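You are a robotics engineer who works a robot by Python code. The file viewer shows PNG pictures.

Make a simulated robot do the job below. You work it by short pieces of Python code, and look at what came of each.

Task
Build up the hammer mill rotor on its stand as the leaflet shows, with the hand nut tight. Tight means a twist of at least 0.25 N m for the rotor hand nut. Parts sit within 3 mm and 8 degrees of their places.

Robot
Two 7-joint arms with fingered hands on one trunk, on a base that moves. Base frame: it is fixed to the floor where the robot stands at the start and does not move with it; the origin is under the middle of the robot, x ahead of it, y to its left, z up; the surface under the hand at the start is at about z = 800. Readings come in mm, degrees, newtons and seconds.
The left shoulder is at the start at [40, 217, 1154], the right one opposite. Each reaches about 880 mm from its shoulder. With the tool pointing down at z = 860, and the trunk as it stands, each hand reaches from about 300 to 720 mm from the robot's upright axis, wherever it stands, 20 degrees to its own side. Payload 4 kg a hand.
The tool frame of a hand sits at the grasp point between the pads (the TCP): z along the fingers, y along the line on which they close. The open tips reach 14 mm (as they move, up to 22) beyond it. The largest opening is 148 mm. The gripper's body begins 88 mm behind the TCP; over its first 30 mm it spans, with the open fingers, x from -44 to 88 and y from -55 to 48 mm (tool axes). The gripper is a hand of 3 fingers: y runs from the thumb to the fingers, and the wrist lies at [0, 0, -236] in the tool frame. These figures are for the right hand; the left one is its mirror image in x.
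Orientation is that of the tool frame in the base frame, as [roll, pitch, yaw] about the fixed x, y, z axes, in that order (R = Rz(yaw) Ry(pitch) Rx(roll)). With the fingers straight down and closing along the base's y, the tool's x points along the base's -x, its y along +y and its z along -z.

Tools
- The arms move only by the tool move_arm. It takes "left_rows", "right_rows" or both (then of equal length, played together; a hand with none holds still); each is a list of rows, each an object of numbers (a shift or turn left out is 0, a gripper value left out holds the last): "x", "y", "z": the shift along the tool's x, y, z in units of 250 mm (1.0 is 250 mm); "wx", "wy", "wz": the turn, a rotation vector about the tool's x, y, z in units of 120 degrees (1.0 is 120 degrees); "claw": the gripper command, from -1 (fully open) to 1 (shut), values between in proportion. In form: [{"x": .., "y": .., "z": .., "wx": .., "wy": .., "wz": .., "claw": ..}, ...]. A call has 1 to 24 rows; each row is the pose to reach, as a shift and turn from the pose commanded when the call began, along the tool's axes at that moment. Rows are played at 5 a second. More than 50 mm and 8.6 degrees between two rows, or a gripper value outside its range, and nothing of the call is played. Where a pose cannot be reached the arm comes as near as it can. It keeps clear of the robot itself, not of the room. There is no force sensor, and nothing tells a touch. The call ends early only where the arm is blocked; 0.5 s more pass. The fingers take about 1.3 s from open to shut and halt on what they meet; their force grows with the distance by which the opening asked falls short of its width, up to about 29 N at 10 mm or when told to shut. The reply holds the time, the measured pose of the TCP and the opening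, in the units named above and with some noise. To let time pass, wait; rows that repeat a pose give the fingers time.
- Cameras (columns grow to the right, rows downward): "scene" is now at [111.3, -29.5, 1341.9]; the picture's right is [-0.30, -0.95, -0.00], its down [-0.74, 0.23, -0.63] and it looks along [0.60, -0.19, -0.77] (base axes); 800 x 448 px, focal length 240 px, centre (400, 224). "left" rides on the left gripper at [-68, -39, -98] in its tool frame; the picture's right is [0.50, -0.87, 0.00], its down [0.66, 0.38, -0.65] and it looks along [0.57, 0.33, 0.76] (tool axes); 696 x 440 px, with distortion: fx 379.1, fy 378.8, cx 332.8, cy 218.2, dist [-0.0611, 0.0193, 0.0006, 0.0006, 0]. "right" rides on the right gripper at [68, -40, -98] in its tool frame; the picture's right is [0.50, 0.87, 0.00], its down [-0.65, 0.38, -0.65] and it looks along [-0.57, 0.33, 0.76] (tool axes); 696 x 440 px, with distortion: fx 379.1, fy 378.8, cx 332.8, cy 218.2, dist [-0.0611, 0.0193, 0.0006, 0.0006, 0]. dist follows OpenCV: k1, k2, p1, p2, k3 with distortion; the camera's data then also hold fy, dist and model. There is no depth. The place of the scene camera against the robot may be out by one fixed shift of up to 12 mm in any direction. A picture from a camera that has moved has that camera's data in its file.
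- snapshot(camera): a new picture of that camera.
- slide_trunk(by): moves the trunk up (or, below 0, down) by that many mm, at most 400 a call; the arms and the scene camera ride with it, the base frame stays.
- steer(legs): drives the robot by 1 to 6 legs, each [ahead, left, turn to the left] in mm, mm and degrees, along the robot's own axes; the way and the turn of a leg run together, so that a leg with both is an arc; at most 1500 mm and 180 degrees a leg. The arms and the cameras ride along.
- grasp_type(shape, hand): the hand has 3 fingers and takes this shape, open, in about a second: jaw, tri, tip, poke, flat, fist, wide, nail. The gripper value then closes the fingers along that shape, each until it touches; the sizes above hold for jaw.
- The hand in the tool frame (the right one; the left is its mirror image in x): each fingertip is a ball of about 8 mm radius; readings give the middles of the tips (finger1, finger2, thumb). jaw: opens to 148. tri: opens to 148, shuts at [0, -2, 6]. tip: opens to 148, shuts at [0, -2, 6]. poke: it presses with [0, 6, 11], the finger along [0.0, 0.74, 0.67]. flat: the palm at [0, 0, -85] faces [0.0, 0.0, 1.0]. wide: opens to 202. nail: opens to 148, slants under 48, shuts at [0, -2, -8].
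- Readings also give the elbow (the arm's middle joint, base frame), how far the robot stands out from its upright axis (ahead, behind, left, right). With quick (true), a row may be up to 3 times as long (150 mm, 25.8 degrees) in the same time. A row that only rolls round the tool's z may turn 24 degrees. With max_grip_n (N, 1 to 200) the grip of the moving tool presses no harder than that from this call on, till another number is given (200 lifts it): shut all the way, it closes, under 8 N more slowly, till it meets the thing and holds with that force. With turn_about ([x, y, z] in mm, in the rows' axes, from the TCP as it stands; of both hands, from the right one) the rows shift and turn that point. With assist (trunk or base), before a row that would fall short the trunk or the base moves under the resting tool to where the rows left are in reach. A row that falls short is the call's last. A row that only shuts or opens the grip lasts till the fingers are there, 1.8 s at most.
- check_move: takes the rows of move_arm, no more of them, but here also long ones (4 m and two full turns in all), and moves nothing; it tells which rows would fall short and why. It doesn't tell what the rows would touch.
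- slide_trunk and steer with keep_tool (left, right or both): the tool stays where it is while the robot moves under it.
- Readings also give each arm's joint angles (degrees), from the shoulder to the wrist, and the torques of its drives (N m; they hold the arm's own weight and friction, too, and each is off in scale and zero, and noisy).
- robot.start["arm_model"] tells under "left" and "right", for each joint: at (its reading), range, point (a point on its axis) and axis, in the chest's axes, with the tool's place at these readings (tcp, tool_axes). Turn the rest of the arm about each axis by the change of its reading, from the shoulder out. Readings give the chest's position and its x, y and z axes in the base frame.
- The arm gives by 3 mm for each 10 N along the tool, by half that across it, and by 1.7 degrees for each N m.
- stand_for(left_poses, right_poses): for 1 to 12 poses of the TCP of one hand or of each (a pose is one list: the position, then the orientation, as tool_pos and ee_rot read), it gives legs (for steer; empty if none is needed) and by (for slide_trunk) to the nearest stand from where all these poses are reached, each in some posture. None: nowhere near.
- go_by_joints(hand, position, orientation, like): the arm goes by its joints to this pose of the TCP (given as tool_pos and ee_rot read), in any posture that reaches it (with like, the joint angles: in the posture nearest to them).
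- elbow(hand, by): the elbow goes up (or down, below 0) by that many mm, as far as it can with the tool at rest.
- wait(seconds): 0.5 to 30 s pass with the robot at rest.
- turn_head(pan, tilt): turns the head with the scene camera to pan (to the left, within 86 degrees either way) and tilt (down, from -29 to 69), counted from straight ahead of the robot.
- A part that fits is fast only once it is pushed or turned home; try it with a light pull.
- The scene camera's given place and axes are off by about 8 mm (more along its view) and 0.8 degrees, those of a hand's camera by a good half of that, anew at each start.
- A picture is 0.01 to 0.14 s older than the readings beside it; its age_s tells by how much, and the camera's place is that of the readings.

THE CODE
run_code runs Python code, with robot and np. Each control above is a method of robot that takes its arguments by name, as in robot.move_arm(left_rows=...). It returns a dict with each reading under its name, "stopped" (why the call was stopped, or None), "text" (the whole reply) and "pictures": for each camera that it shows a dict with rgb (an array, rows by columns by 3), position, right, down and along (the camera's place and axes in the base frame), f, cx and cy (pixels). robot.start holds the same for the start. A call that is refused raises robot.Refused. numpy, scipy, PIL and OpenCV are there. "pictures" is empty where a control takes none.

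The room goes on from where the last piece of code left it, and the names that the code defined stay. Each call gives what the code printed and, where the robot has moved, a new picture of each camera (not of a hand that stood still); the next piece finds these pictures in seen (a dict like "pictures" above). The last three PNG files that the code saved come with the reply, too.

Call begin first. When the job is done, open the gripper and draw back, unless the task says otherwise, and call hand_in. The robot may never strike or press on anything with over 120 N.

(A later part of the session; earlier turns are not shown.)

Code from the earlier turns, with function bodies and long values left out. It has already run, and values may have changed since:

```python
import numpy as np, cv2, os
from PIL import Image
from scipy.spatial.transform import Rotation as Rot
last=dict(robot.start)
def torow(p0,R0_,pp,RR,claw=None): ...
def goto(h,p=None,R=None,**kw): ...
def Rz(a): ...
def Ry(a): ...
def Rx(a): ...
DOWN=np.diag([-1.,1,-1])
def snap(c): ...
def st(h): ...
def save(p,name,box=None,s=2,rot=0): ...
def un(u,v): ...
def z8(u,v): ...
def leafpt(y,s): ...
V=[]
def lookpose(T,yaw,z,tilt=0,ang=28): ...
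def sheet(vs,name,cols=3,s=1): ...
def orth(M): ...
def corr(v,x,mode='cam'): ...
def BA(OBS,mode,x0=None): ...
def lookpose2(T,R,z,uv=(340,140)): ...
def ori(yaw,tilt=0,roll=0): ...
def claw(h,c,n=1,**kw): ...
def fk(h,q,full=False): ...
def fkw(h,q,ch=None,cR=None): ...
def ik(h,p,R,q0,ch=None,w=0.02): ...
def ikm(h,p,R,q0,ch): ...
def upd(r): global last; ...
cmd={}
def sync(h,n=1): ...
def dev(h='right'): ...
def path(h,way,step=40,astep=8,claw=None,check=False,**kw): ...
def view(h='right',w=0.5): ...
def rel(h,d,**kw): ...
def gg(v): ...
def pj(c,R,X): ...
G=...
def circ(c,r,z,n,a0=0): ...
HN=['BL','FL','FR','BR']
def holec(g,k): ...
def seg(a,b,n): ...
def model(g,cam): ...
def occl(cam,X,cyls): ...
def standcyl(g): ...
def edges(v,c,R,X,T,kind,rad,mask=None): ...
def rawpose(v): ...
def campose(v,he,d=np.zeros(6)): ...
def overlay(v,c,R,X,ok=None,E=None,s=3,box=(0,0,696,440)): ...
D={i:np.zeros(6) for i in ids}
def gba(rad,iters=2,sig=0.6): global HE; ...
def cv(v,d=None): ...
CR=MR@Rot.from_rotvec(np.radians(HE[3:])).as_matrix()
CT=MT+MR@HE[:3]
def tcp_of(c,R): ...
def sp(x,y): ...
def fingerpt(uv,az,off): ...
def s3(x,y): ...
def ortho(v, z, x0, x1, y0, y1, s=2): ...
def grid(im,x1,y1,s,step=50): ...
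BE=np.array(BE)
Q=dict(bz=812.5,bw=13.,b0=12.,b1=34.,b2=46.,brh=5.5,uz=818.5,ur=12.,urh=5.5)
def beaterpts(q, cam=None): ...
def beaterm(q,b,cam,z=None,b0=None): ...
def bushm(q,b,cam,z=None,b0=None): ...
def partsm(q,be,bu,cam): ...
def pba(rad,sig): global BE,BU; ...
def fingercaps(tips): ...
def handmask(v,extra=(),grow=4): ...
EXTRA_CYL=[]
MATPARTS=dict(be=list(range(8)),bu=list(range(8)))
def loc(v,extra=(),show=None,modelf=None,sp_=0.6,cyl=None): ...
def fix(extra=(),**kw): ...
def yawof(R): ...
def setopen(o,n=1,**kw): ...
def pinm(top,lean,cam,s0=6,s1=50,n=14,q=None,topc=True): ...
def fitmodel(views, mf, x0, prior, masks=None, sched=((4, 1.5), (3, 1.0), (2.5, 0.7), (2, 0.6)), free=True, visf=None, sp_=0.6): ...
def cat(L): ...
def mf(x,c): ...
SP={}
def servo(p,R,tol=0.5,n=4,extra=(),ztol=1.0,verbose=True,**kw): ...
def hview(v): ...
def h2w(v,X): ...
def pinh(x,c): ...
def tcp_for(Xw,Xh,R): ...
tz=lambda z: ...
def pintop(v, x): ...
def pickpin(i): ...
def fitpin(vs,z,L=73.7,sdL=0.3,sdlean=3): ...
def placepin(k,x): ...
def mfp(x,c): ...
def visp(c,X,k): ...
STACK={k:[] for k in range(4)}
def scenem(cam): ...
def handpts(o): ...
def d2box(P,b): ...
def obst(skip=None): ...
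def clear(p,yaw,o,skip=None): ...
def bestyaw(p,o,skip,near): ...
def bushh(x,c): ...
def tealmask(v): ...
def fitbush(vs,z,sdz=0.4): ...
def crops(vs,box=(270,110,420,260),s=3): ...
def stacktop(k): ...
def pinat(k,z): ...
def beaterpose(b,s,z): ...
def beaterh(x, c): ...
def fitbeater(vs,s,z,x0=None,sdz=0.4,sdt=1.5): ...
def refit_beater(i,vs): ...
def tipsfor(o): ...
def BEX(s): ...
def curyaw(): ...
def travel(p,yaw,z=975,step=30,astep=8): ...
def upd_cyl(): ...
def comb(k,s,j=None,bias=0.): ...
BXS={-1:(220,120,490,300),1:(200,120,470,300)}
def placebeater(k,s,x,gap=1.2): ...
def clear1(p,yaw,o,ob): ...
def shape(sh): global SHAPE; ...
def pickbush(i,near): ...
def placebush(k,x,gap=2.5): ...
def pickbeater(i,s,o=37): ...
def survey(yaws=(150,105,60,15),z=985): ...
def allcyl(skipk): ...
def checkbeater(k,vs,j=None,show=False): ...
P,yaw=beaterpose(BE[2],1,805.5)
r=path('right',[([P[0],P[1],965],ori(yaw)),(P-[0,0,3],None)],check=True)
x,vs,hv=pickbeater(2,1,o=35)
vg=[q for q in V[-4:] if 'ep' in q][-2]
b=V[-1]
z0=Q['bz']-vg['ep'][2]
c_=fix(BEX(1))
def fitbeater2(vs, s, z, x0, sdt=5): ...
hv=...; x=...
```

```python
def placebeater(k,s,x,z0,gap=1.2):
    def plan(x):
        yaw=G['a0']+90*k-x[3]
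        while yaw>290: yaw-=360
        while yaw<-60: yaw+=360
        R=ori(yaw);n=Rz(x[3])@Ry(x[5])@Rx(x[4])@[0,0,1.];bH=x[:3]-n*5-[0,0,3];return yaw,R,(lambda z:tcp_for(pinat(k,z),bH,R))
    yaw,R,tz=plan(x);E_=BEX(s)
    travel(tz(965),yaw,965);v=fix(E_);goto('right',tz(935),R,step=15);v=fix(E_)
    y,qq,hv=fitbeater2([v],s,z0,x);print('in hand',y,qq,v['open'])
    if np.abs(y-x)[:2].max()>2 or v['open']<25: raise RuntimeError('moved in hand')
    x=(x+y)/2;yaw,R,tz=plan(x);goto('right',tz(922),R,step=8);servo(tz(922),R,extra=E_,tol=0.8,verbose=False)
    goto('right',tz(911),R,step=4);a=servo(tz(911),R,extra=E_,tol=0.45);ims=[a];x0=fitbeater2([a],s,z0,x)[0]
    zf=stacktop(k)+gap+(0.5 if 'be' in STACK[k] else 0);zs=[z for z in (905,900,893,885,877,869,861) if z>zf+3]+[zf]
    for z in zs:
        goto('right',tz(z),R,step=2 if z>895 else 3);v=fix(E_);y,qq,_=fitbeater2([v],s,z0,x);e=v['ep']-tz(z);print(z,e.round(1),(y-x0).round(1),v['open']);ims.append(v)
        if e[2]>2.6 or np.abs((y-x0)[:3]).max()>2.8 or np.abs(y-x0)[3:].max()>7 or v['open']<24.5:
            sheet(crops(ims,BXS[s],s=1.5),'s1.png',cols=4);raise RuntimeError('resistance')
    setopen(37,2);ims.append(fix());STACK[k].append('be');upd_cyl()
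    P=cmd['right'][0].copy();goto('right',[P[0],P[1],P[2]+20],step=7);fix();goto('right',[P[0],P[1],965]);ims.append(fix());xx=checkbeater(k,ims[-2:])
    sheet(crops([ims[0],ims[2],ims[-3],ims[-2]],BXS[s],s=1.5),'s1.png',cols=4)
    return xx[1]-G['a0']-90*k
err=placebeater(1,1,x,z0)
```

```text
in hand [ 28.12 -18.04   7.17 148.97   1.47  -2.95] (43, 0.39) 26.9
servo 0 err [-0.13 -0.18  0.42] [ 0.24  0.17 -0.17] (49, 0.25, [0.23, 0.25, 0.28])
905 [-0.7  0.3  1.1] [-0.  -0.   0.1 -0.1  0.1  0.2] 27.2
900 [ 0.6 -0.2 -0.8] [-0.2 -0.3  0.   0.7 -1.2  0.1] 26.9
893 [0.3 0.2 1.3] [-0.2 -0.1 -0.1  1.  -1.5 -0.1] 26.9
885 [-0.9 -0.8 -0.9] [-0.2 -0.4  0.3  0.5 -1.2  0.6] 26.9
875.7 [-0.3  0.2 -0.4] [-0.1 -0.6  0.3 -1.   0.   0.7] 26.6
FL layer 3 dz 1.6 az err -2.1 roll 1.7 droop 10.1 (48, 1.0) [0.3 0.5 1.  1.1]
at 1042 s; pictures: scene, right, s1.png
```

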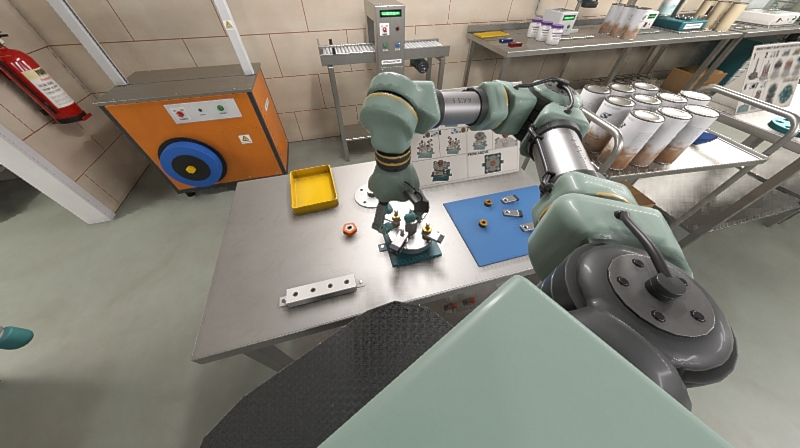

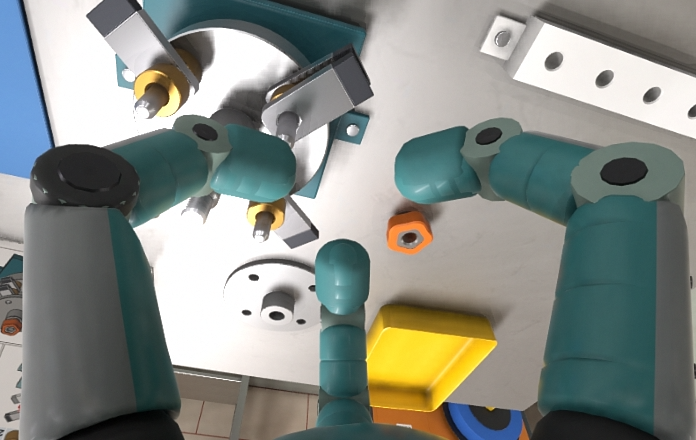

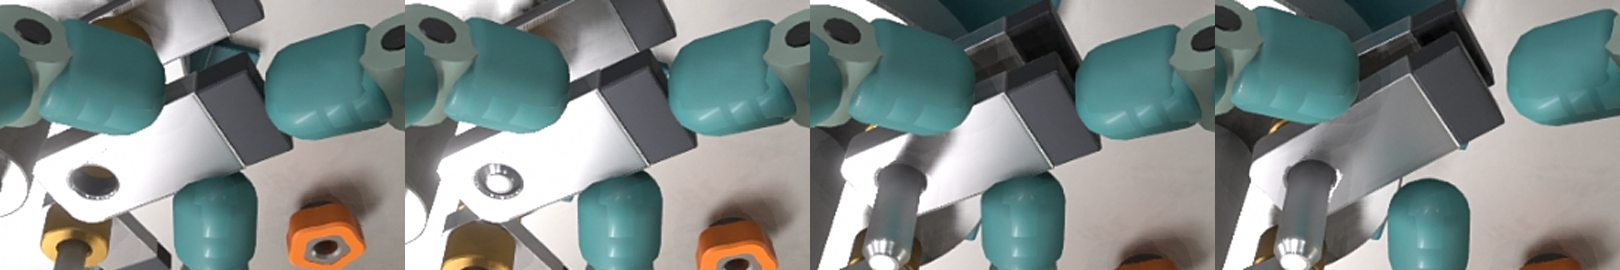

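```python
def pickbeater(i,s,o=37):
    P,yaw=beaterpose(BE[i],s,805.5);R=ori(yaw);print('beater',i,'yaw',round(yaw,1),'clear',round(clear(P,yaw,o,('be',i)),1))
    travel([P[0],min(P[1],-340),965],yaw,965);setopen(o,1,max_grip_n=5);goto('right',[P[0],P[1],880],R);v=fix()
    refit_beater(i,[v]) if False else None
    goto('right',P+[0,0,24],R,step=20);v=servo(P+[0,0,24],R,tol=0.8,verbose=False)
    goto('right',P+[0,0,11],R,step=5);v=servo(P+[0,0,11],R,tol=0.6,verbose=False)
    b_=fitmodel([v],lambda x,c:beaterm(Q,x,c,b0=BE[i]),BE[i],[5,5,8],free=False,sched=((8,4),(5,2),(4,1.5),(3,1.),(2,.6)))[0];print('lies',(b_-BE[i]).round(1))
    if np.abs(b_-BE[i])[:2].max()>2: raise RuntimeError('moved')
    goto('right',P+[0,0,3],R,step=3);a=servo(P+[0,0,3],R,tol=0.7,n=2,verbose=False)
    goto('right',P+[0,0,-2.2],R,step=2);a=fix();print('down',a['ep']-P,a['tips'][:,2])
    if a['ep'][2]-P[2]>1.5 or a['tips'][:,2].min()<-10.5: raise RuntimeError('high')
    if a['ep'][2]-P[2]>-0.2: rel('right',[0,0,-1])
    claw('right',1,2,max_grip_n=5);MATPARTS['be'].remove(i);vg=fix(BEX(s));z0=Q['bz']-vg['ep'][2]
    rel('right',[0,0,12],step=4);rel('right',[0,0,30],step=10);b=fix(BEX(s))
    x0=fitbeater([vg],s,z0,sdt=0.3)[0]
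    x,qq,hv=fitbeater2([b],s,z0,x0);print('held',x,qq,vg['open'],b['open'],(x-x0).round(1))
    if b['open']<25 or np.abs(x-x0)[:2].max()>3 or abs(x[5])>5:
        sheet(crops([a,vg,b],BXS[s],s=2),'s1.png',cols=3);raise RuntimeError('poor hold')
    return x,z0
x,z0=pickbeater(1,-1)
err=placebeater(3,-1,x,z0)
vs=survey()
for k in range(4): checkbeater(k,vs)
sheet([v['rgb'][0:290,170:520] for v in (vs[0],vs[2])],'s2.png',cols=2,s=2)
```

```text
beater 1 yaw 3.7 clear 2.9
lies [ 0.  -0.1 -1.1]
down [ 0.4   0.17 -0.89] [-9.1 -9.  -8.4]
held [ -0.09  30.83   9.13 -91.01  -0.59  -1.05] (43, 0.52) 28.6 27.7 [-0.7  0.  -0.3  0.1 -0.6 -1. ]
in hand [  0.29  30.78   8.98 -91.02  -1.81  -1.48] (41, 0.56) 27.7
servo 4 err [ 0.35 -0.18 -0.09] [ 0.08 -0.07 -0.2 ] (51, 0.48, [0.25, 0.23, 0.28])
905 [ 0.5 -0.3 -0.2] [-0.  -0.1  0.4  0.1 -0.1  1. ] 27.2
900 [-1.  -0.4  0.3] [ 0.5  0.1  0.2 -0.8 -0.1  0.5] 27.2
893 [ 0.4  1.3 -0.6] [-0.1 -0.   0.4  0.2  0.1  1.1] 27.4
885 [ 0.5 -0.2  1.4] [ 0.6 -0.1  0.1 -1.2 -0.3  0.3] 27.4
875.7 [-1.3 -0.2 -2.3] [ 0.2 -0.2  0.3 -0.3  0.4  1. ] 27.5
BR layer 3 dz 0.4 az err -0.7 roll -0.3 droop 4.7 (47, 0.29) [0.3 0.3 0.9 0.8]
BL layer 2 dz 1.2 az err -2.0 roll -1.4 droop 4.4 (123, 0.57) [0.4 0.3 0.9 0.6]
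FL layer 3 dz 2.0 az err -0.7 roll 1.0 droop 7.3 (149, 0.55) [0.2 0.3 0.8 0.4]
FR layer 2 dz 1.0 az err 1.1 roll 0.8 droop 4.4 (107, 0.36) [0.4 0.3 1.  0.6]
BR layer 3 dz 0.1 az err -0.8 roll -0.6 droop 3.8 (133, 0.44) [0.4 0.2 0.9 0.7]
at 1107 s; pictures: scene, right, s1.png, s2.png
```

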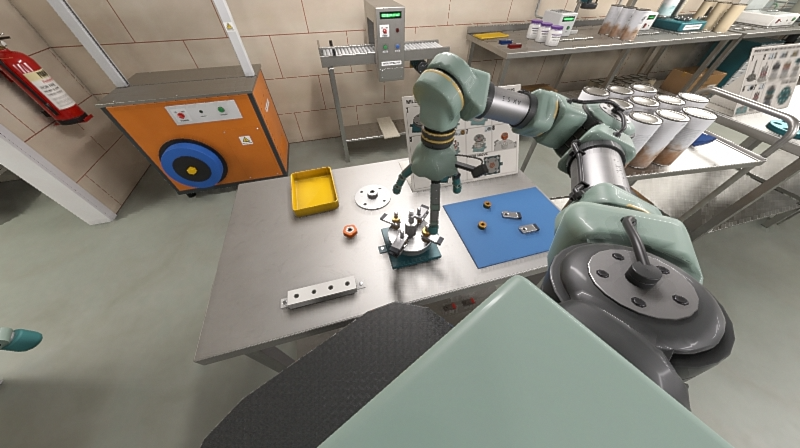

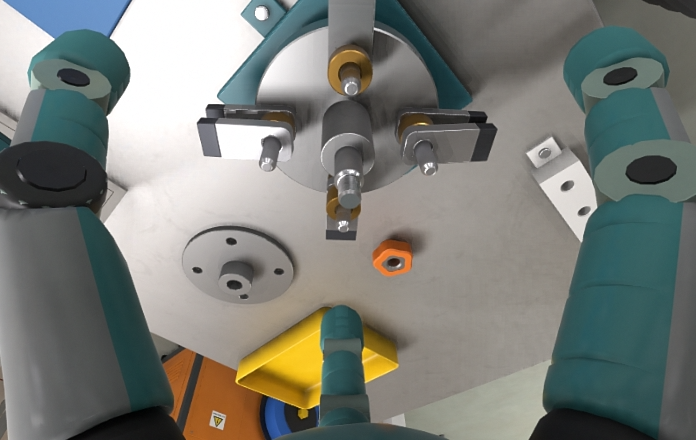

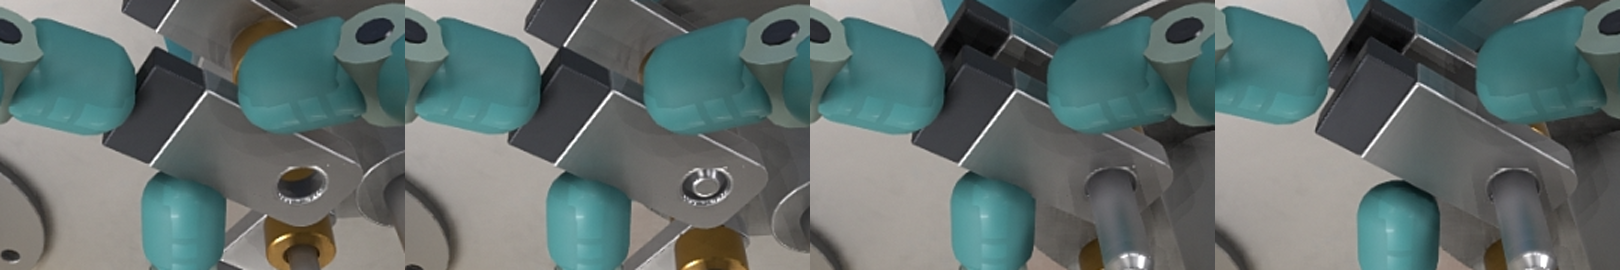

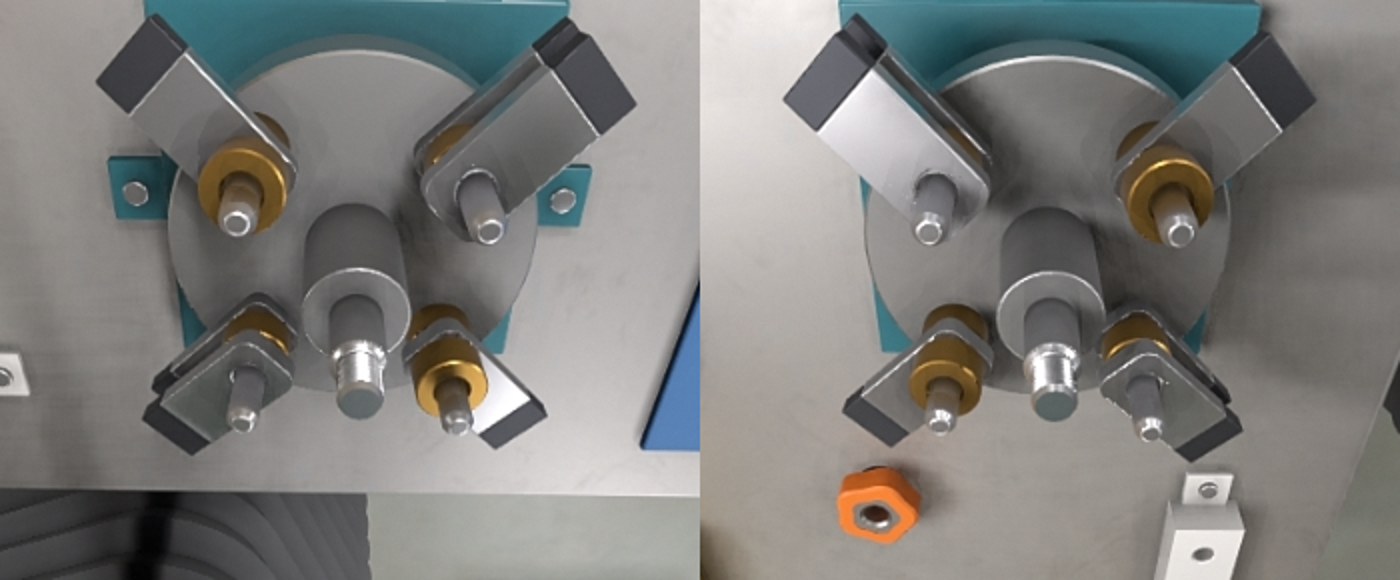

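```python
shape('tip')
x,vs,hv=pickbush(4,50);o1=placebush(3,x,gap=1.2)
x,vs,hv=pickbush(2,10);o2=placebush(1,x,gap=2.0)
sheet(o1+o2,'s1.png',cols=5)
```

```text
bush 4 yaw 50.0 clear 14.2
servo 1 err [-0.29  0.39 -0.11] [-0.13  0.14 -0.27] (84, 0.67, [0.15, 0.16, 0.19])
held [ 0.34  0.33 -1.32  0.45 -0.61] (45, 0.47) 20.1 20.1
servo 4 err [-0.33 -0.19  0.14] [0.15 0.15 0.36] (53, 0.45, [0.21, 0.22, 0.24])
903 [ 0.3  0.7 -0.4] [-0.4 -0.2  0.4 -0.3  0.1] (44, 0.49)
896 [ 0.2 -0.5  0. ] [-0.7 -0.3  0.9 -0.7  0.2] (39, 0.36)
886.2 [ 0.3 -0.   0.5] [-0.5 -0.2  0.7 -0.2 -0.1] (36, 0.49)
BR layer 3 dz 0.1 az err -1.0 roll -1.3 droop 1.8 (32, 0.39) [0.9 1.1 1.5 2.8]
bush 2 yaw 10.0 clear 37.8
servo 0 err [-0.08 -0.63  0.2 ] [ 0.26 -0.    0.26] (65, 0.72, [0.17, 0.17, 0.18])
held [-0.13 -0.14 -1.29  0.58 -0.88] (47, 0.38) 19.4 19.4
servo 4 err [-0.52  0.13 -0.54] [ 0.19 -0.13  0.23] (62, 0.73, [0.25, 0.2, 0.35])
903 [-0.1 -0.6 -1.9] [-0.4 -0.1  0.2  0.5 -0. ] (64, 0.61)
896 [ 0.2 -0.6 -0.3] [-0.6 -0.3  0.4  0.3  0.2] (54, 0.38)
887.0 [1.1 0.4 0.9] [-0.3 -0.5  0.5  0.4  0.8] (46, 0.36)
FL layer 3 dz 1.7 az err 1.0 roll 1.7 droop 0.8 (31, 1.26) [1.  1.1 1.5 2.7]
at 1193 s; pictures: scene, right, s1.png
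```

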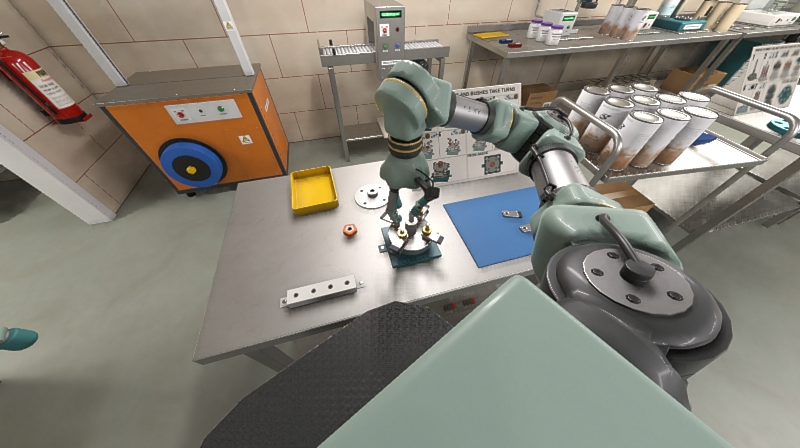

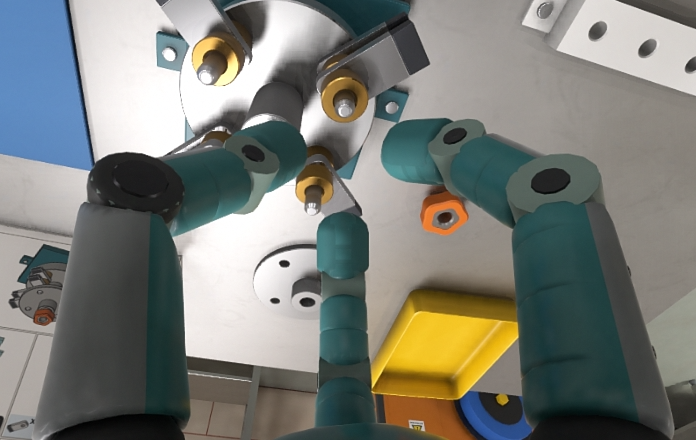

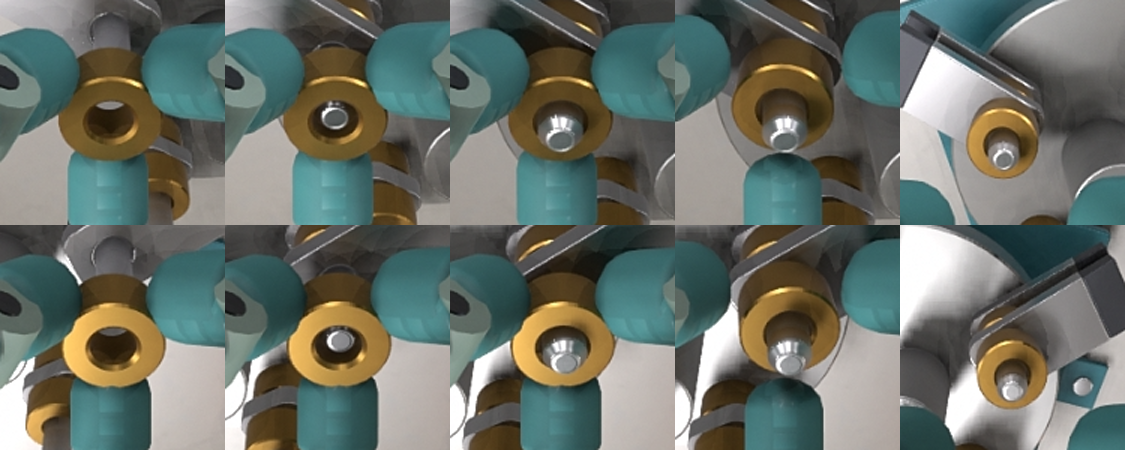

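```python
shape('nail')
x,z0=pickbeater(3,-1);err0=placebeater(0,-1,x,z0,gap=1.5)
x,z0=pickbeater(6,1);err2=placebeater(2,1,x,z0,gap=1.5)
vs=survey()
for k in range(4):
    for j,s_ in enumerate(STACK[k]):
        if s_=='be': checkbeater(k,vs,j)
sheet([v['rgb'][0:290,170:520] for v in (vs[0],vs[2])],'s2.png',cols=2,s=2)
```

```text
beater 3 yaw -21.2 clear 11.1
lies [-0.2 -0.   0.6]
down [ 0.3   0.46 -0.31] [-7.7 -7.4 -8.6]
held [  0.04  31.76   7.81 -89.87  -1.14  -1.71] (42, 0.41) 26.4 26.3 [-0.2  1.  -0.6 -0.1 -1.1 -1.7]
in hand [  0.1   31.8    7.83 -90.42  -1.13  -1.6 ] (42, 0.39) 26.2
servo 1 err [-0.26  0.13  0.61] [-0.07 -0.09  0.25] (58, 0.31, [0.22, 0.24, 0.29])
905 [-0.5  1.9  2. ] [-0.   0.  -0.   0.1 -0.   0. ] 26.2
900 [ 1.2 -1.2 -0.3] [ 0.1 -0.  -0.1 -0.3  0.3 -0.3] 26.2
890.0 [1.1 0.6 0.6] [-0.   0.   0.1 -0.   0.6  0.2] 26.2
BL layer 4 dz -0.0 az err 2.1 roll 1.0 droop 8.8 (52, 0.89) [0.3 0.5 1.1 1.1]
beater 6 yaw 117.4 clear 259.7
lies [ 0.2  0.  -0.1]
down [ 0.58 -1.49 -0.08] [-9.8 -8.7 -9.2]
held [ 27.8  -17.95   7.1  149.84   1.25  -4.49] (42, 0.75) 27.3 25.8 [ 0.1 -0.8 -1.5  1.3  1.3 -4.4]
in hand [ 27.8  -18.1    7.07 149.81   1.11  -4.75] (40, 0.65) 25.8
servo 4 err [0.61 0.03 1.  ] [-0.07  0.35 -0.4 ] (52, 0.94, [0.26, 0.24, 0.31])
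905 [ 0.5 -0.3  0.3] [ 0.   0.1  0.   0.3 -0.2  0.1] 25.8
900 [ 0.6  0.3 -0.6] [ 0.   0.   0.1  0.1 -0.3  0.2] 25.8
890.0 [-0.4 -0.2 -0.1] [ 0.1  0.   0.2  0.2 -0.6  0.5] 25.8
FR layer 4 dz -1.0 az err -4.1 roll -1.5 droop 7.8 (48, 1.5) [0.3 0.8 1.8 1.1]
BL layer 2 dz 2.0 az err -0.1 roll -0.6 droop 4.2 (37, 0.33) [0.5 0.7 1.8 1. ]
BL layer 4 dz 1.0 az err -1.2 roll -0.2 droop 5.4 (155, 0.65) [0.3 0.2 0.7 0.5]
FL layer 1 dz 1.2 az err -1.7 roll 0.3 droop 0.7 (43, 0.61) [0.4 0.6 1.7 1.1]
FL layer 3 dz 1.5 az err -1.1 roll 0.4 droop 5.5 (128, 0.4) [0.3 0.2 0.9 0.4]
FR layer 2 dz 2.6 az err 0.0 roll 0.3 droop 5.8 (40, 0.52) [0.4 0.7 1.8 1. ]
FR layer 4 dz 2.0 az err -1.0 roll 2.1 droop 6.0 (132, 1.03) [0.4 0.3 0.8 0.6]
BR layer 1 dz 0.4 az err -0.1 roll 0.0 droop 0.8 (34, 0.5) [0.7 0.7 1.8 1.9]
BR layer 3 dz -0.1 az err -0.5 roll -1.1 droop 2.7 (114, 0.87) [0.5 0.2 1.1 1. ]
at 1301 s; pictures: scene, right, s1.png, s2.png
```

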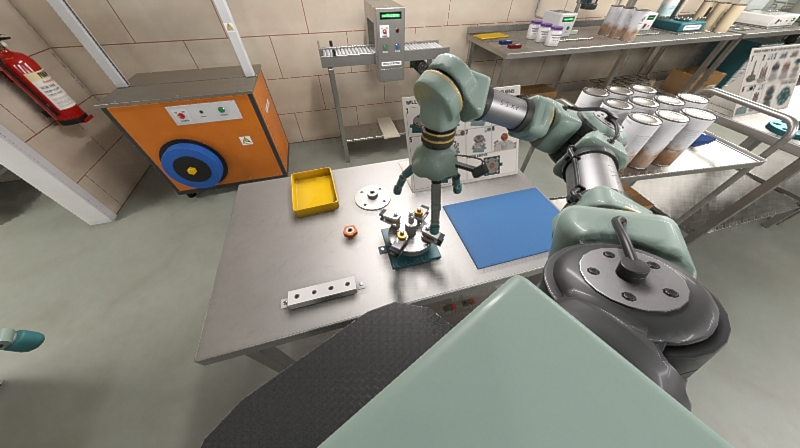

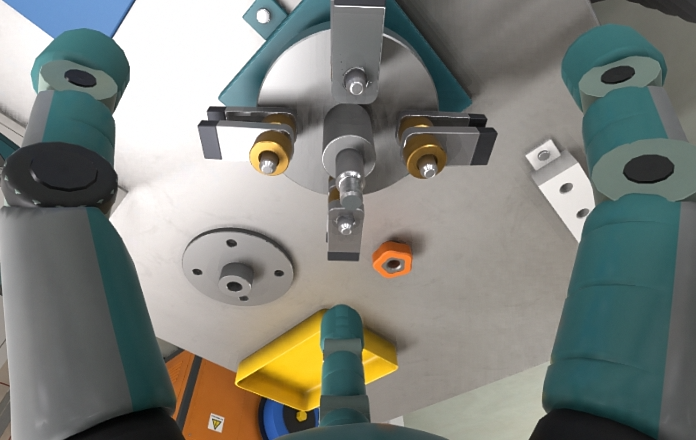

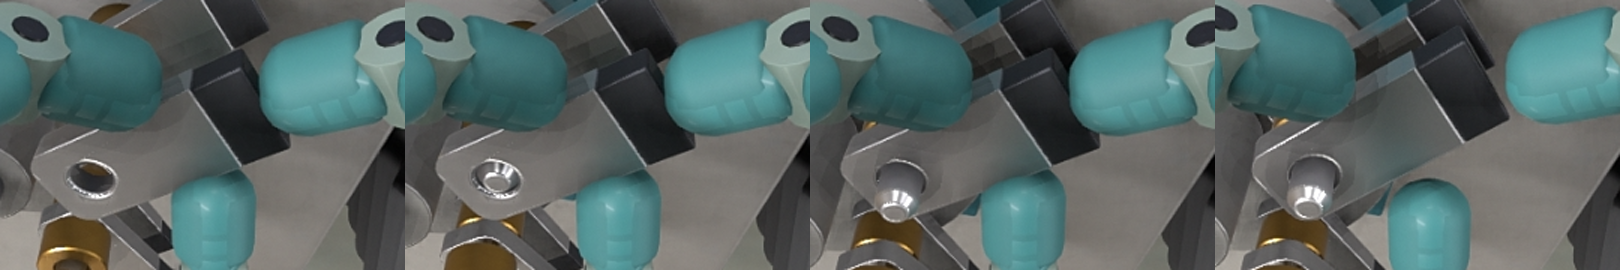

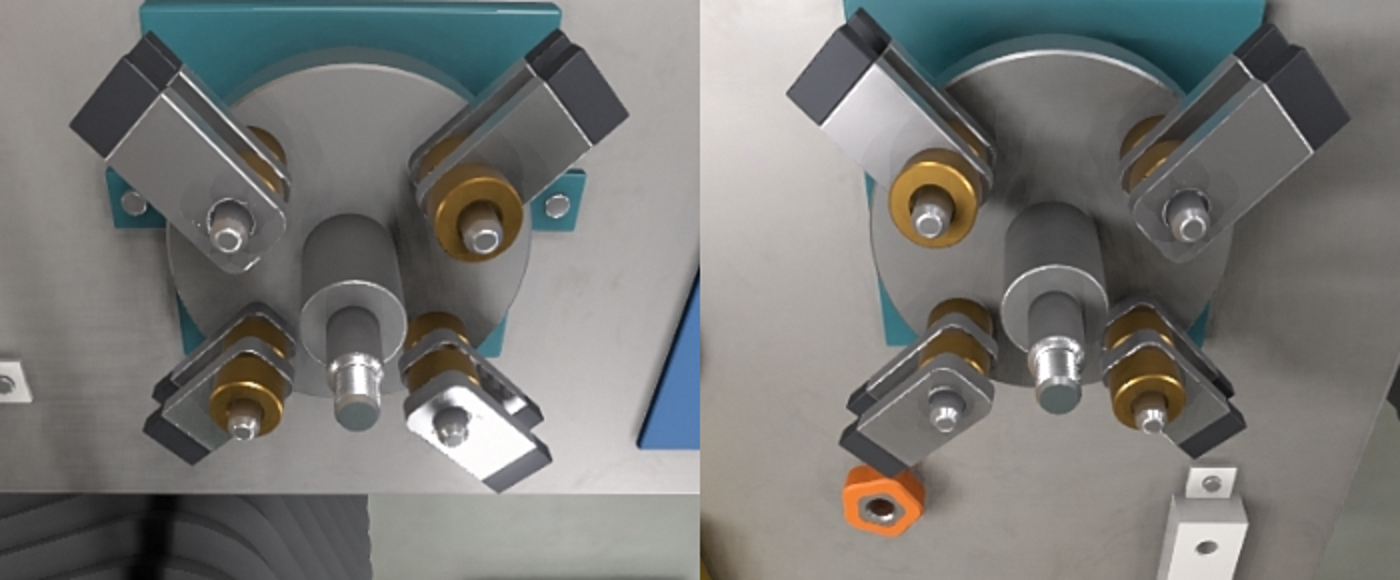

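```python
def mfp(x,c):
    g=model(G,c);m=g[0]!='hole'
    return cat([[a[-16:] for a in pinm(x[3*i:3*i+3],[0,0],c)] for i in range(4)]+[[a[m] for a in g]])
x0=np.concatenate([SP[k][0] for k in range(4)])
x,ds,qq,sd=fitmodel(vs,mfp,x0,[2,2,0.5]*4,visf=lambda c,X,k:~occl(c,X,standcyl(G)+EXTRA_CYL))
for k in range(4): print(HN[k],x[3*k:3*k+3],'vs hole',x[3*k:3*k+2]-holec(G,k)[:2]);SP[k]=(x[3*k:3*k+3].copy(),(x[3*k:3*k+2]-holec(G,k)[:2])/65)
shape('tip');dv=[]
for yaw in (-20,30,80):
    R=ori(yaw);p=lookpose2([717,-91.5,810],R,930,(340,140));travel(p,yaw,985);goto('right',p,R);dv.append(fix());print(p,dv[-1]['q'])
GD=dict(R=62.,rh=5.6,hr=16.,br=8.5)
def discm(x,c,full=False):
    # x: cx,cy,z top of plate,a0,tilt x,tilt y, [R,Rb,rh,hub r,hub h,bore r]
    R_,Rb,rh,hr,hh,br=x[6:12] if len(x)>6 else DP
    L=[('rim_',)+circ((0,0),R_,0,72),('hub',)+circ((0,0),hr,hh,24),('h',)+circ((0,0),br,hh,16)]
    for k in range(4): a=np.radians(90*k);L.append(('dh',)+circ((Rb*np.cos(a),Rb*np.sin(a)),rh,0,16))
    Rt=Rot.from_rotvec(np.radians([x[4],x[5],0])).as_matrix()@Rz(x[3])
    return np.concatenate([[l[0]]*len(l[1]) for l in L]),np.concatenate([l[1] for l in L])@Rt.T+x[:3],np.concatenate([l[2] for l in L])@Rt.T
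Image.fromarray(grid(ortho(cv(dv[1]),808,640,800,-170,-10,4),800,-10,4)).save('s1.png')
```

```text
BL [ 523.55 -120.51  908.12] vs hole [0.4  1.08]
FL [ 458.57 -118.91  907.73] vs hole [0.73 1.33]
FR [ 455.05 -184.78  907.98] vs hole [-1.44  0.76]
BR [ 522.52 -186.72  908.55] vs hole [0.73 0.17]
[ 675.34 -103.6   930.  ] [  83.3   40.4  -75.    69.1 -140.4  121.3  116.3]
[ 699.49 -131.19  930.  ] [  88.5   41.9  -84.8   62.6 -130.5  114.    63.4]
[ 736.15 -130.42  930.  ] [  92.    33.5  -93.4   42.1 -122.   108.7    4.2]
at 1317 s; pictures: scene, right, s1.png
```

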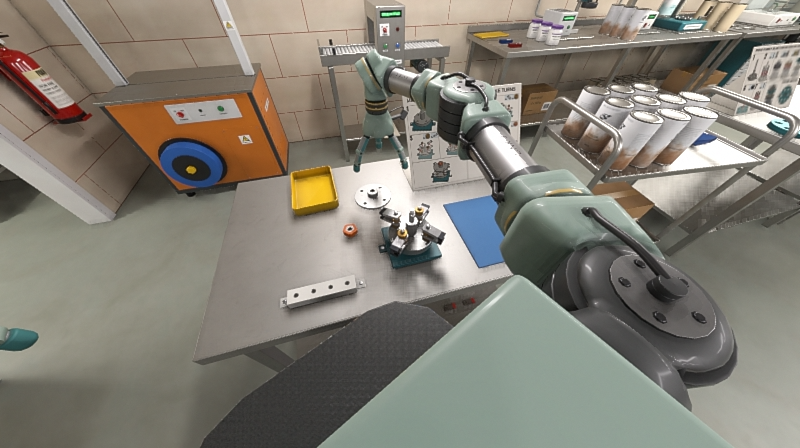

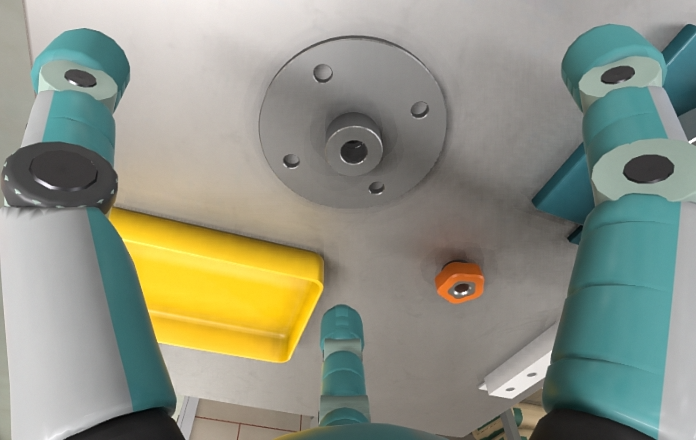

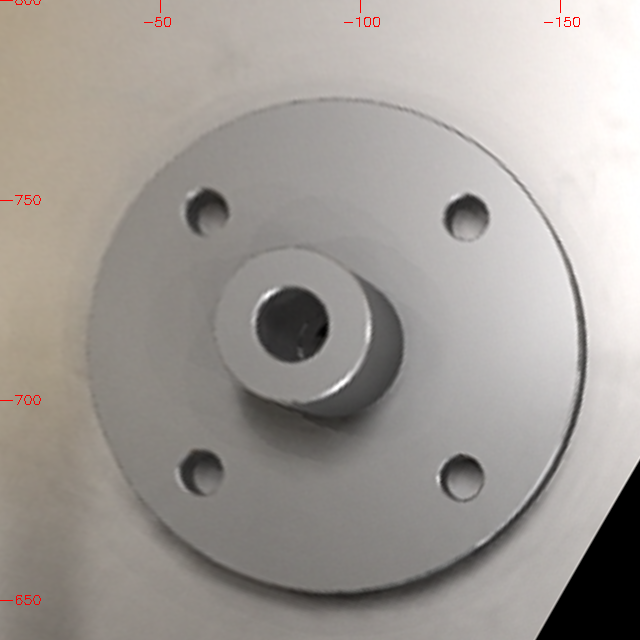

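```python
def visd(c,X,k,x=None):
    x=XD;return ~occl(c,X,[(x[0],x[1],18.5,x[2],x[2]+18)])
XD=np.array([714.,-93.5,808,43.8,0,0,61.5,46,5.6,17.5,20,8.5])
for _ in range(2): XD,ds,qq,sd=fitmodel(dv,discm,XD,[3,3,2,3,.01,.01,2,1,1,2,3,1],visf=visd,sched=((5,2),(4,1.5),(3,1.),(2.5,.7),(2,.6)))
print(XD,qq,np.array(ds)[:,:3]);DP=XD[6:].copy()
sheet([overlay(v,*v['dbg'],s=2.6,box=(240,20,460,220)) for v in dv],'s1.png',cols=3)
```

```text
[714.06 -93.73 808.3   43.87   0.    -0.    61.62  45.92   5.59  17.64  19.8    8.41] (508, 0.44) [[-0.41 -0.21  0.45]
 [ 0.45 -0.03 -0.42]
 [-0.04  0.25 -0.03]]
at 1317 s; pictures: s1.png
```

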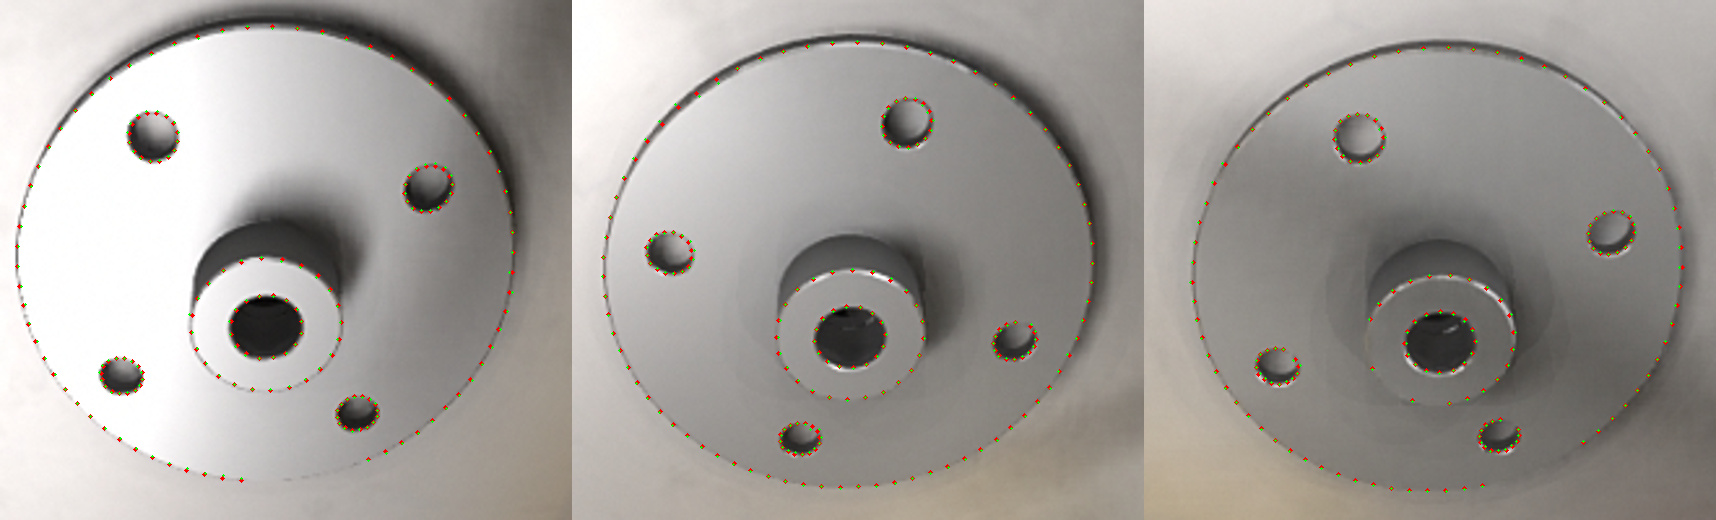

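```python
YD=148.8;R=ori(YD);P=np.array([XD[0],XD[1],825.3])
travel([P[0],P[1],950],YD,950);st('right');print(path('right',[(P,R)],check=True)['text'][:0])
setopen(50,1,max_grip_n=20)
kwd=dict(modelf=lambda c:discm(XD[:6],c),cyl=[(XD[0],XD[1],18.5,XD[2],XD[2]+18)])
goto('right',P+[0,0,35],R,step=20);servo(P+[0,0,35],R,tol=0.8,**kwd)
goto('right',P+[0,0,5],R,step=8);fix(**kwd);goto('right',P,R,step=3);a=servo(P,R,tol=0.5,**kwd)
claw('right',1,2,max_grip_n=20);vg=fix(**kwd);print(vg['open'],vg['ep']-P,vg['tau'])
rel('right',[0,0,15],step=4);b=view();print(b['open'],b['tau'],b['tips'].ravel())
def fitdisc(v,x0,sdz=0.5,sdt=1.5):
    hv=[hview(v)];M=cv2.dilate(tealmask(v),np.ones((5,5),np.uint8))&handmask(v,grow=0)|handmask(v,grow=-2)
    x,_,qq,sd=fitmodel(hv,discm,x0,[3,3,sdz,4,sdt,sdt],masks=[M],free=False,visf=lambda c,X,k:~occl(c,X,[(x0[0],x0[1],18.5,x0[2],x0[2]+18)]),sched=((7,3),(5,2),(4,1.5),(3,1.),(2.5,.7),(2,.6)))
    return x,qq,hv
xd0=np.array([0,0,XD[2]-vg['ep'][2],XD[3]-YD,0,0])
for q in (vg,b):
    xd,qq,hv=fitdisc(q,xd0,sdz=1.5);print(xd,qq)
Image.fromarray(overlay(hv[0],*hv[0]['dbg'],s=2.2,box=(100,0,600,320))).save('s1.png')
```

```text
right t 1319.8 [714.7, -93.3, 948.9] [-179.9, 0.1, -31.0] open 147.7 q [95.2, 34.0, -96.7, 52.5, -119.1, 108.6, -55.2]
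every row is in reach

servo 3 err [-0.5  -0.56 -0.87] [0.13 0.35 0.25] (119, 0.4, [0.17, 0.18, 0.21])
servo 2 err [ 0.31 -0.14  0.28] [-0.24 -0.17 -0.16] (124, 0.42, [0.13, 0.15, 0.16])
31.5 [-0.3   0.51 -0.86] [22.02  2.12  5.09 -0.95 -0.39 -0.02 -0.11]
31.4 [24.75  0.67  6.73 -0.57 -0.11  0.05 -0.04] [ 21.7  12.2   5.9 -18.8  11.4   6.6  -0.7 -22.3   4.8]
[  -0.64    0.32  -16.05 -105.39    0.06    0.27] (129, 0.4)
[  -0.86    0.49  -16.4  -104.04   -0.27    0.19] (128, 0.39)
at 1339 s; pictures: scene, right, s1.png
```

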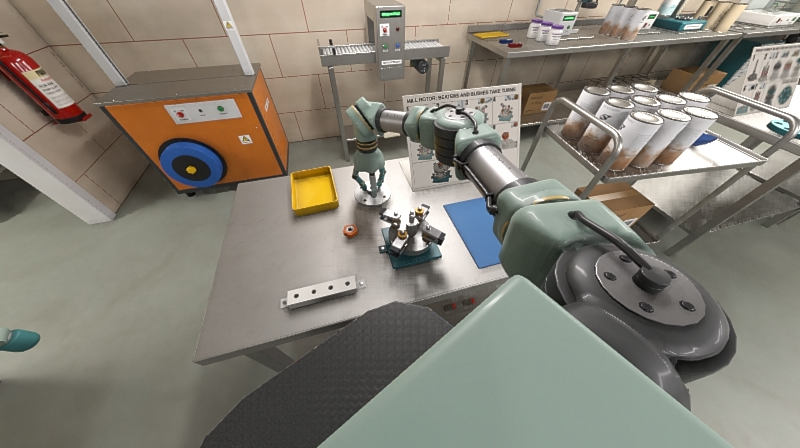

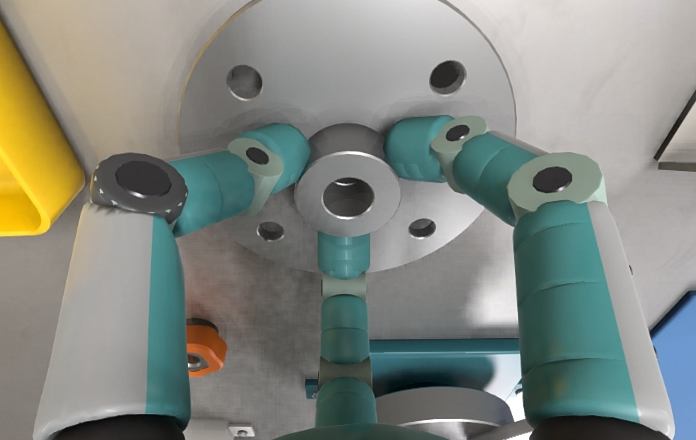

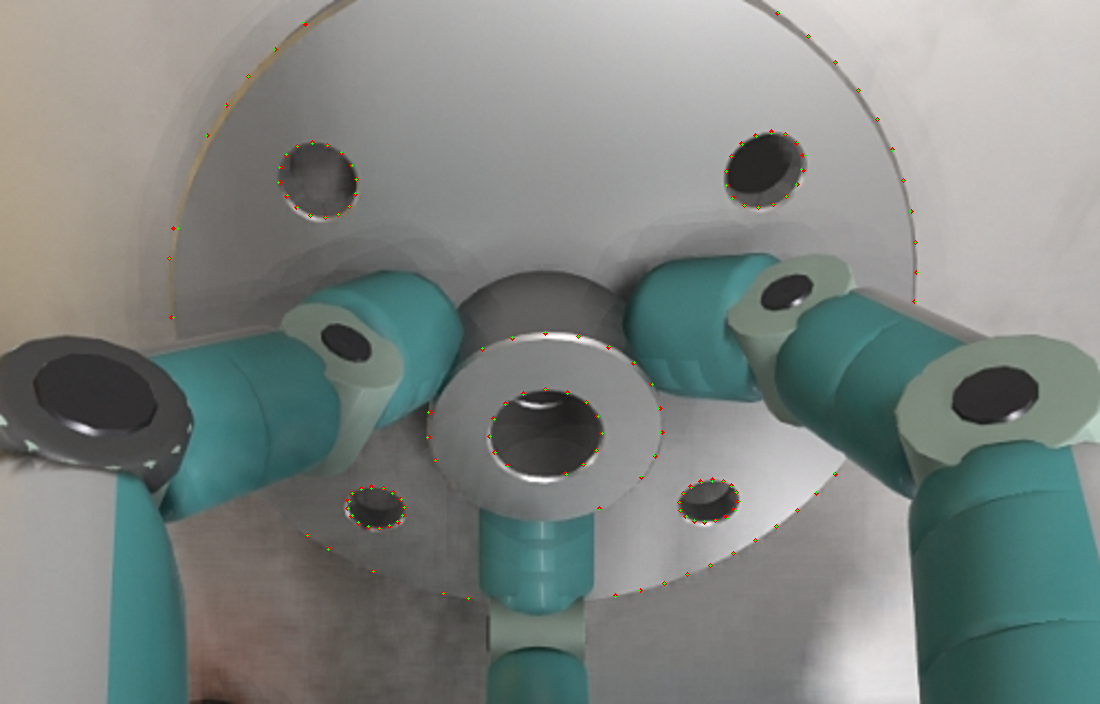

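```python
_hm=handmask
DISCMASK=None
def handmask(v,extra=(),grow=4):
    M=_hm(v,extra,grow)
    if isinstance(extra,tuple) or DISCMASK is None or len(extra)==0: return M
    return M|DISCMASK
Xc=circ(xd[:2],65,xd[2]-2,60)[0];uv=pj(DOWN@CT,DOWN@CR,Xc);DISCMASK=np.zeros((440,696),np.uint8);cv2.fillPoly(DISCMASK,[uv.astype(np.int32)],1)
DX=[(np.array([0,0,-4.]),np.array([0,0,16.]),19.)]
sync('right');c0=cmd['right'][0];goto('right',[c0[0],c0[1],985],R,step=15)
AX=np.array([G['cx'],G['cy']+0.1])
def dplan(xd):
    yaw=G['a0']-xd[3];R=ori(yaw);bH=np.array([xd[0],xd[1],xd[2]-5]);return R,(lambda z:tcp_for([AX[0],AX[1],z],bH,R))
R,tz=dplan(xd);goto('right',tz(964),R,step=20);v=fix(DX);xd,qq,hv=fitdisc(v,xd,sdz=1.5);print(xd,qq,v['q_'])
R,tz=dplan(xd);goto('right',tz(944),R,step=6);v=servo(tz(944),R,extra=DX,tol=0.6,show='s1.png');print(D[v['id']])
```

```text
[  -1.1     0.78  -16.78 -103.57   -0.47    0.37] (128, 0.44) (12, 0.18, [0.52, 0.41, 0.53])
servo 4 err [ 0.36 -0.02 -0.06] [-0.46 -0.36 -0.22] (12, 0.09, [0.52, 0.4, 0.52])
[ 0.29  0.15 -0.31  0.02 -0.02  0.01]
at 1352 s; pictures: scene, right, s1.png
```

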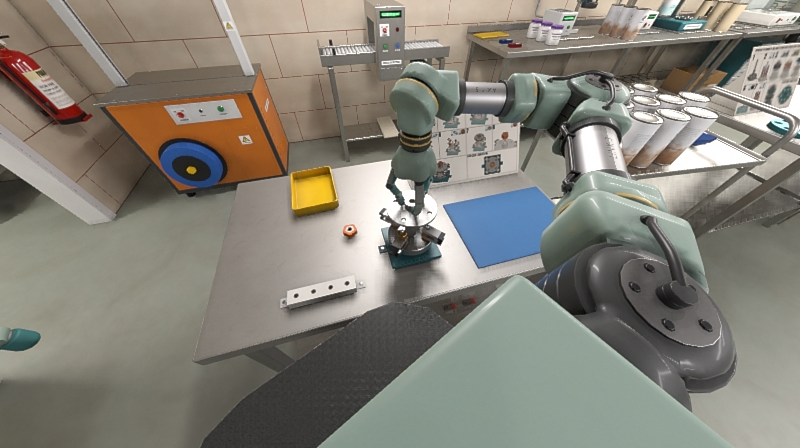

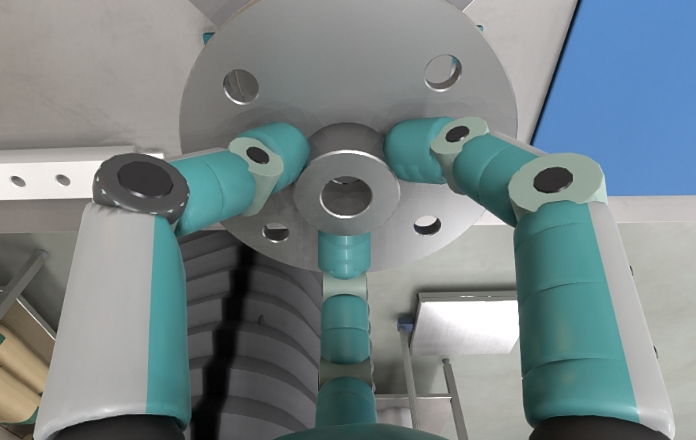

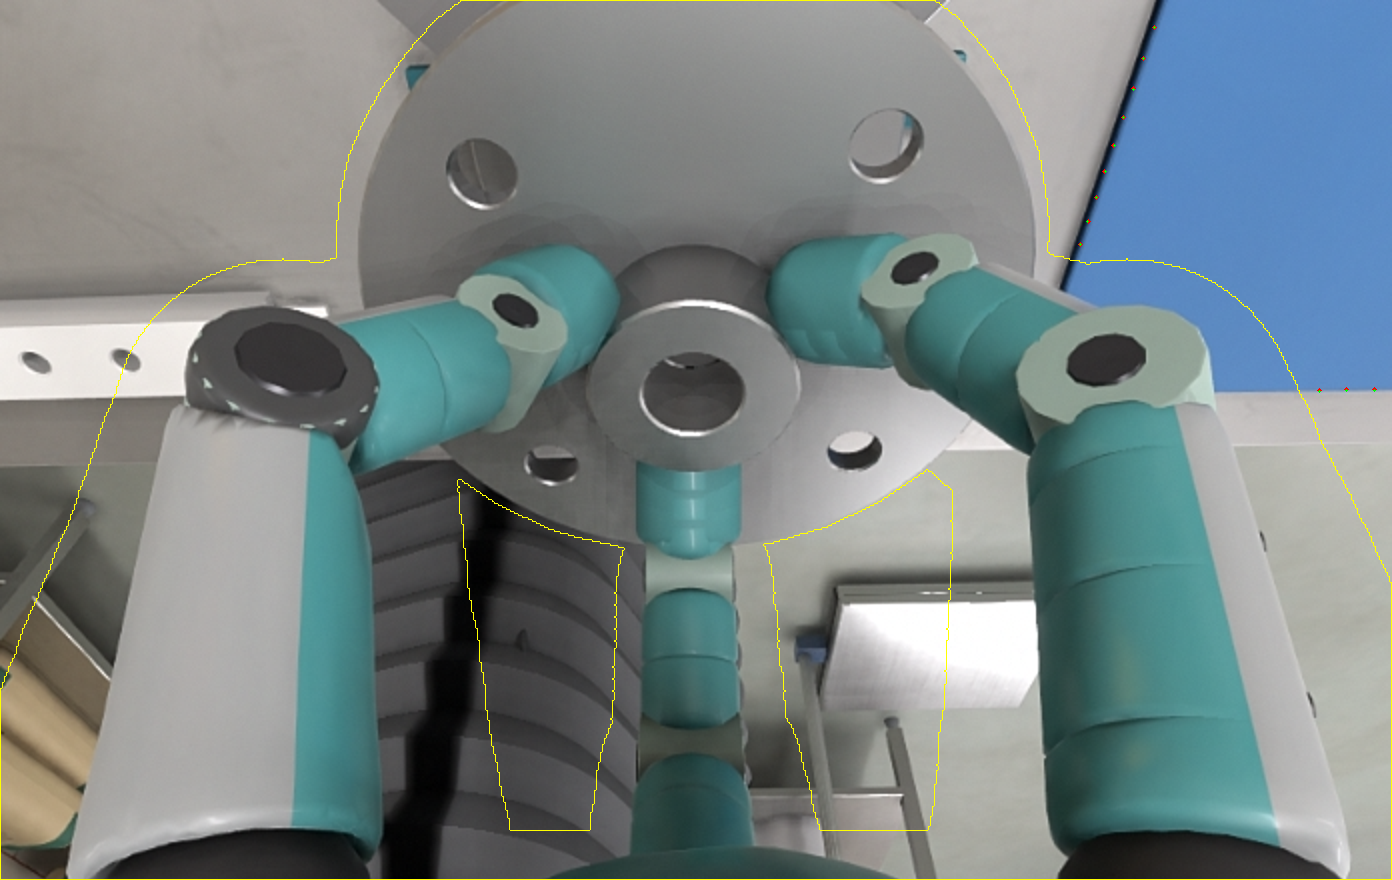

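```python
ims=[]
for z in (935,927,921,916,911):
    R,tz=dplan(xd);goto('right',tz(z),R,step=2.5);v=fix(DX);y,qq,hv=fitdisc(v,xd,sdz=1.5);e=v['ep']-tz(z);print(z,e.round(1),y,qq,v['tau'][:3]);ims.append(v)
    if e[2]>2.6 or abs(y[2]-xd[2])>1.5 or np.abs(y[4:]).max()>3: print('resistance');break
    xd=y
c,Rc=v['c'],v['R']
Xp=np.concatenate([circ(SP[k][0],2.6,908,12)[0] for k in range(4)])
Image.fromarray(overlay(v,c,Rc,Xp,s=3,box=(170,20,530,270))).save('s1.png')
for k in range(4):
    a=np.radians(xd[3]+90*k);Hh=h2w(v,[xd[0]+46*np.cos(a),xd[1]+46*np.sin(a),xd[2]]);print(HN[k],Hh-SP[k][0])
```

```text
935 [ 1.1  0.9 -0.8] [  -0.78    0.55  -16.97 -102.09    1.18    0.74] (123, 0.38) [14.81 -2.34  8.48]
927 [0.5 0.3 1.1] [  -0.77    0.56  -16.95 -101.94    1.22    0.79] (125, 0.49) [15.19 -1.01  8.53]
921 [ 0.  -0.2 -0.5] [  -0.62    0.36  -17.   -101.41    0.91    0.56] (126, 0.4) [15.09 -0.72  8.51]
916 [0.2 0.3 0.7] [ -0.69   0.12 -17.15 -99.87   0.37   0.51] (129, 0.47) [14.32 -0.33  7.96]
911 [0.4 0.4 0.9] [ -0.66  -0.16 -17.2  -99.76   0.32   0.94] (132, 0.47) [13.87 -0.63  8.1 ]
BL [-0.04 -0.43  8.76]
FL [-0.11 -0.85  8.9 ]
FR [ 2.23 -0.02  8.75]
BR [-0.2   0.74  8.44]
at 1360 s; pictures: scene, right, s1.png
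```

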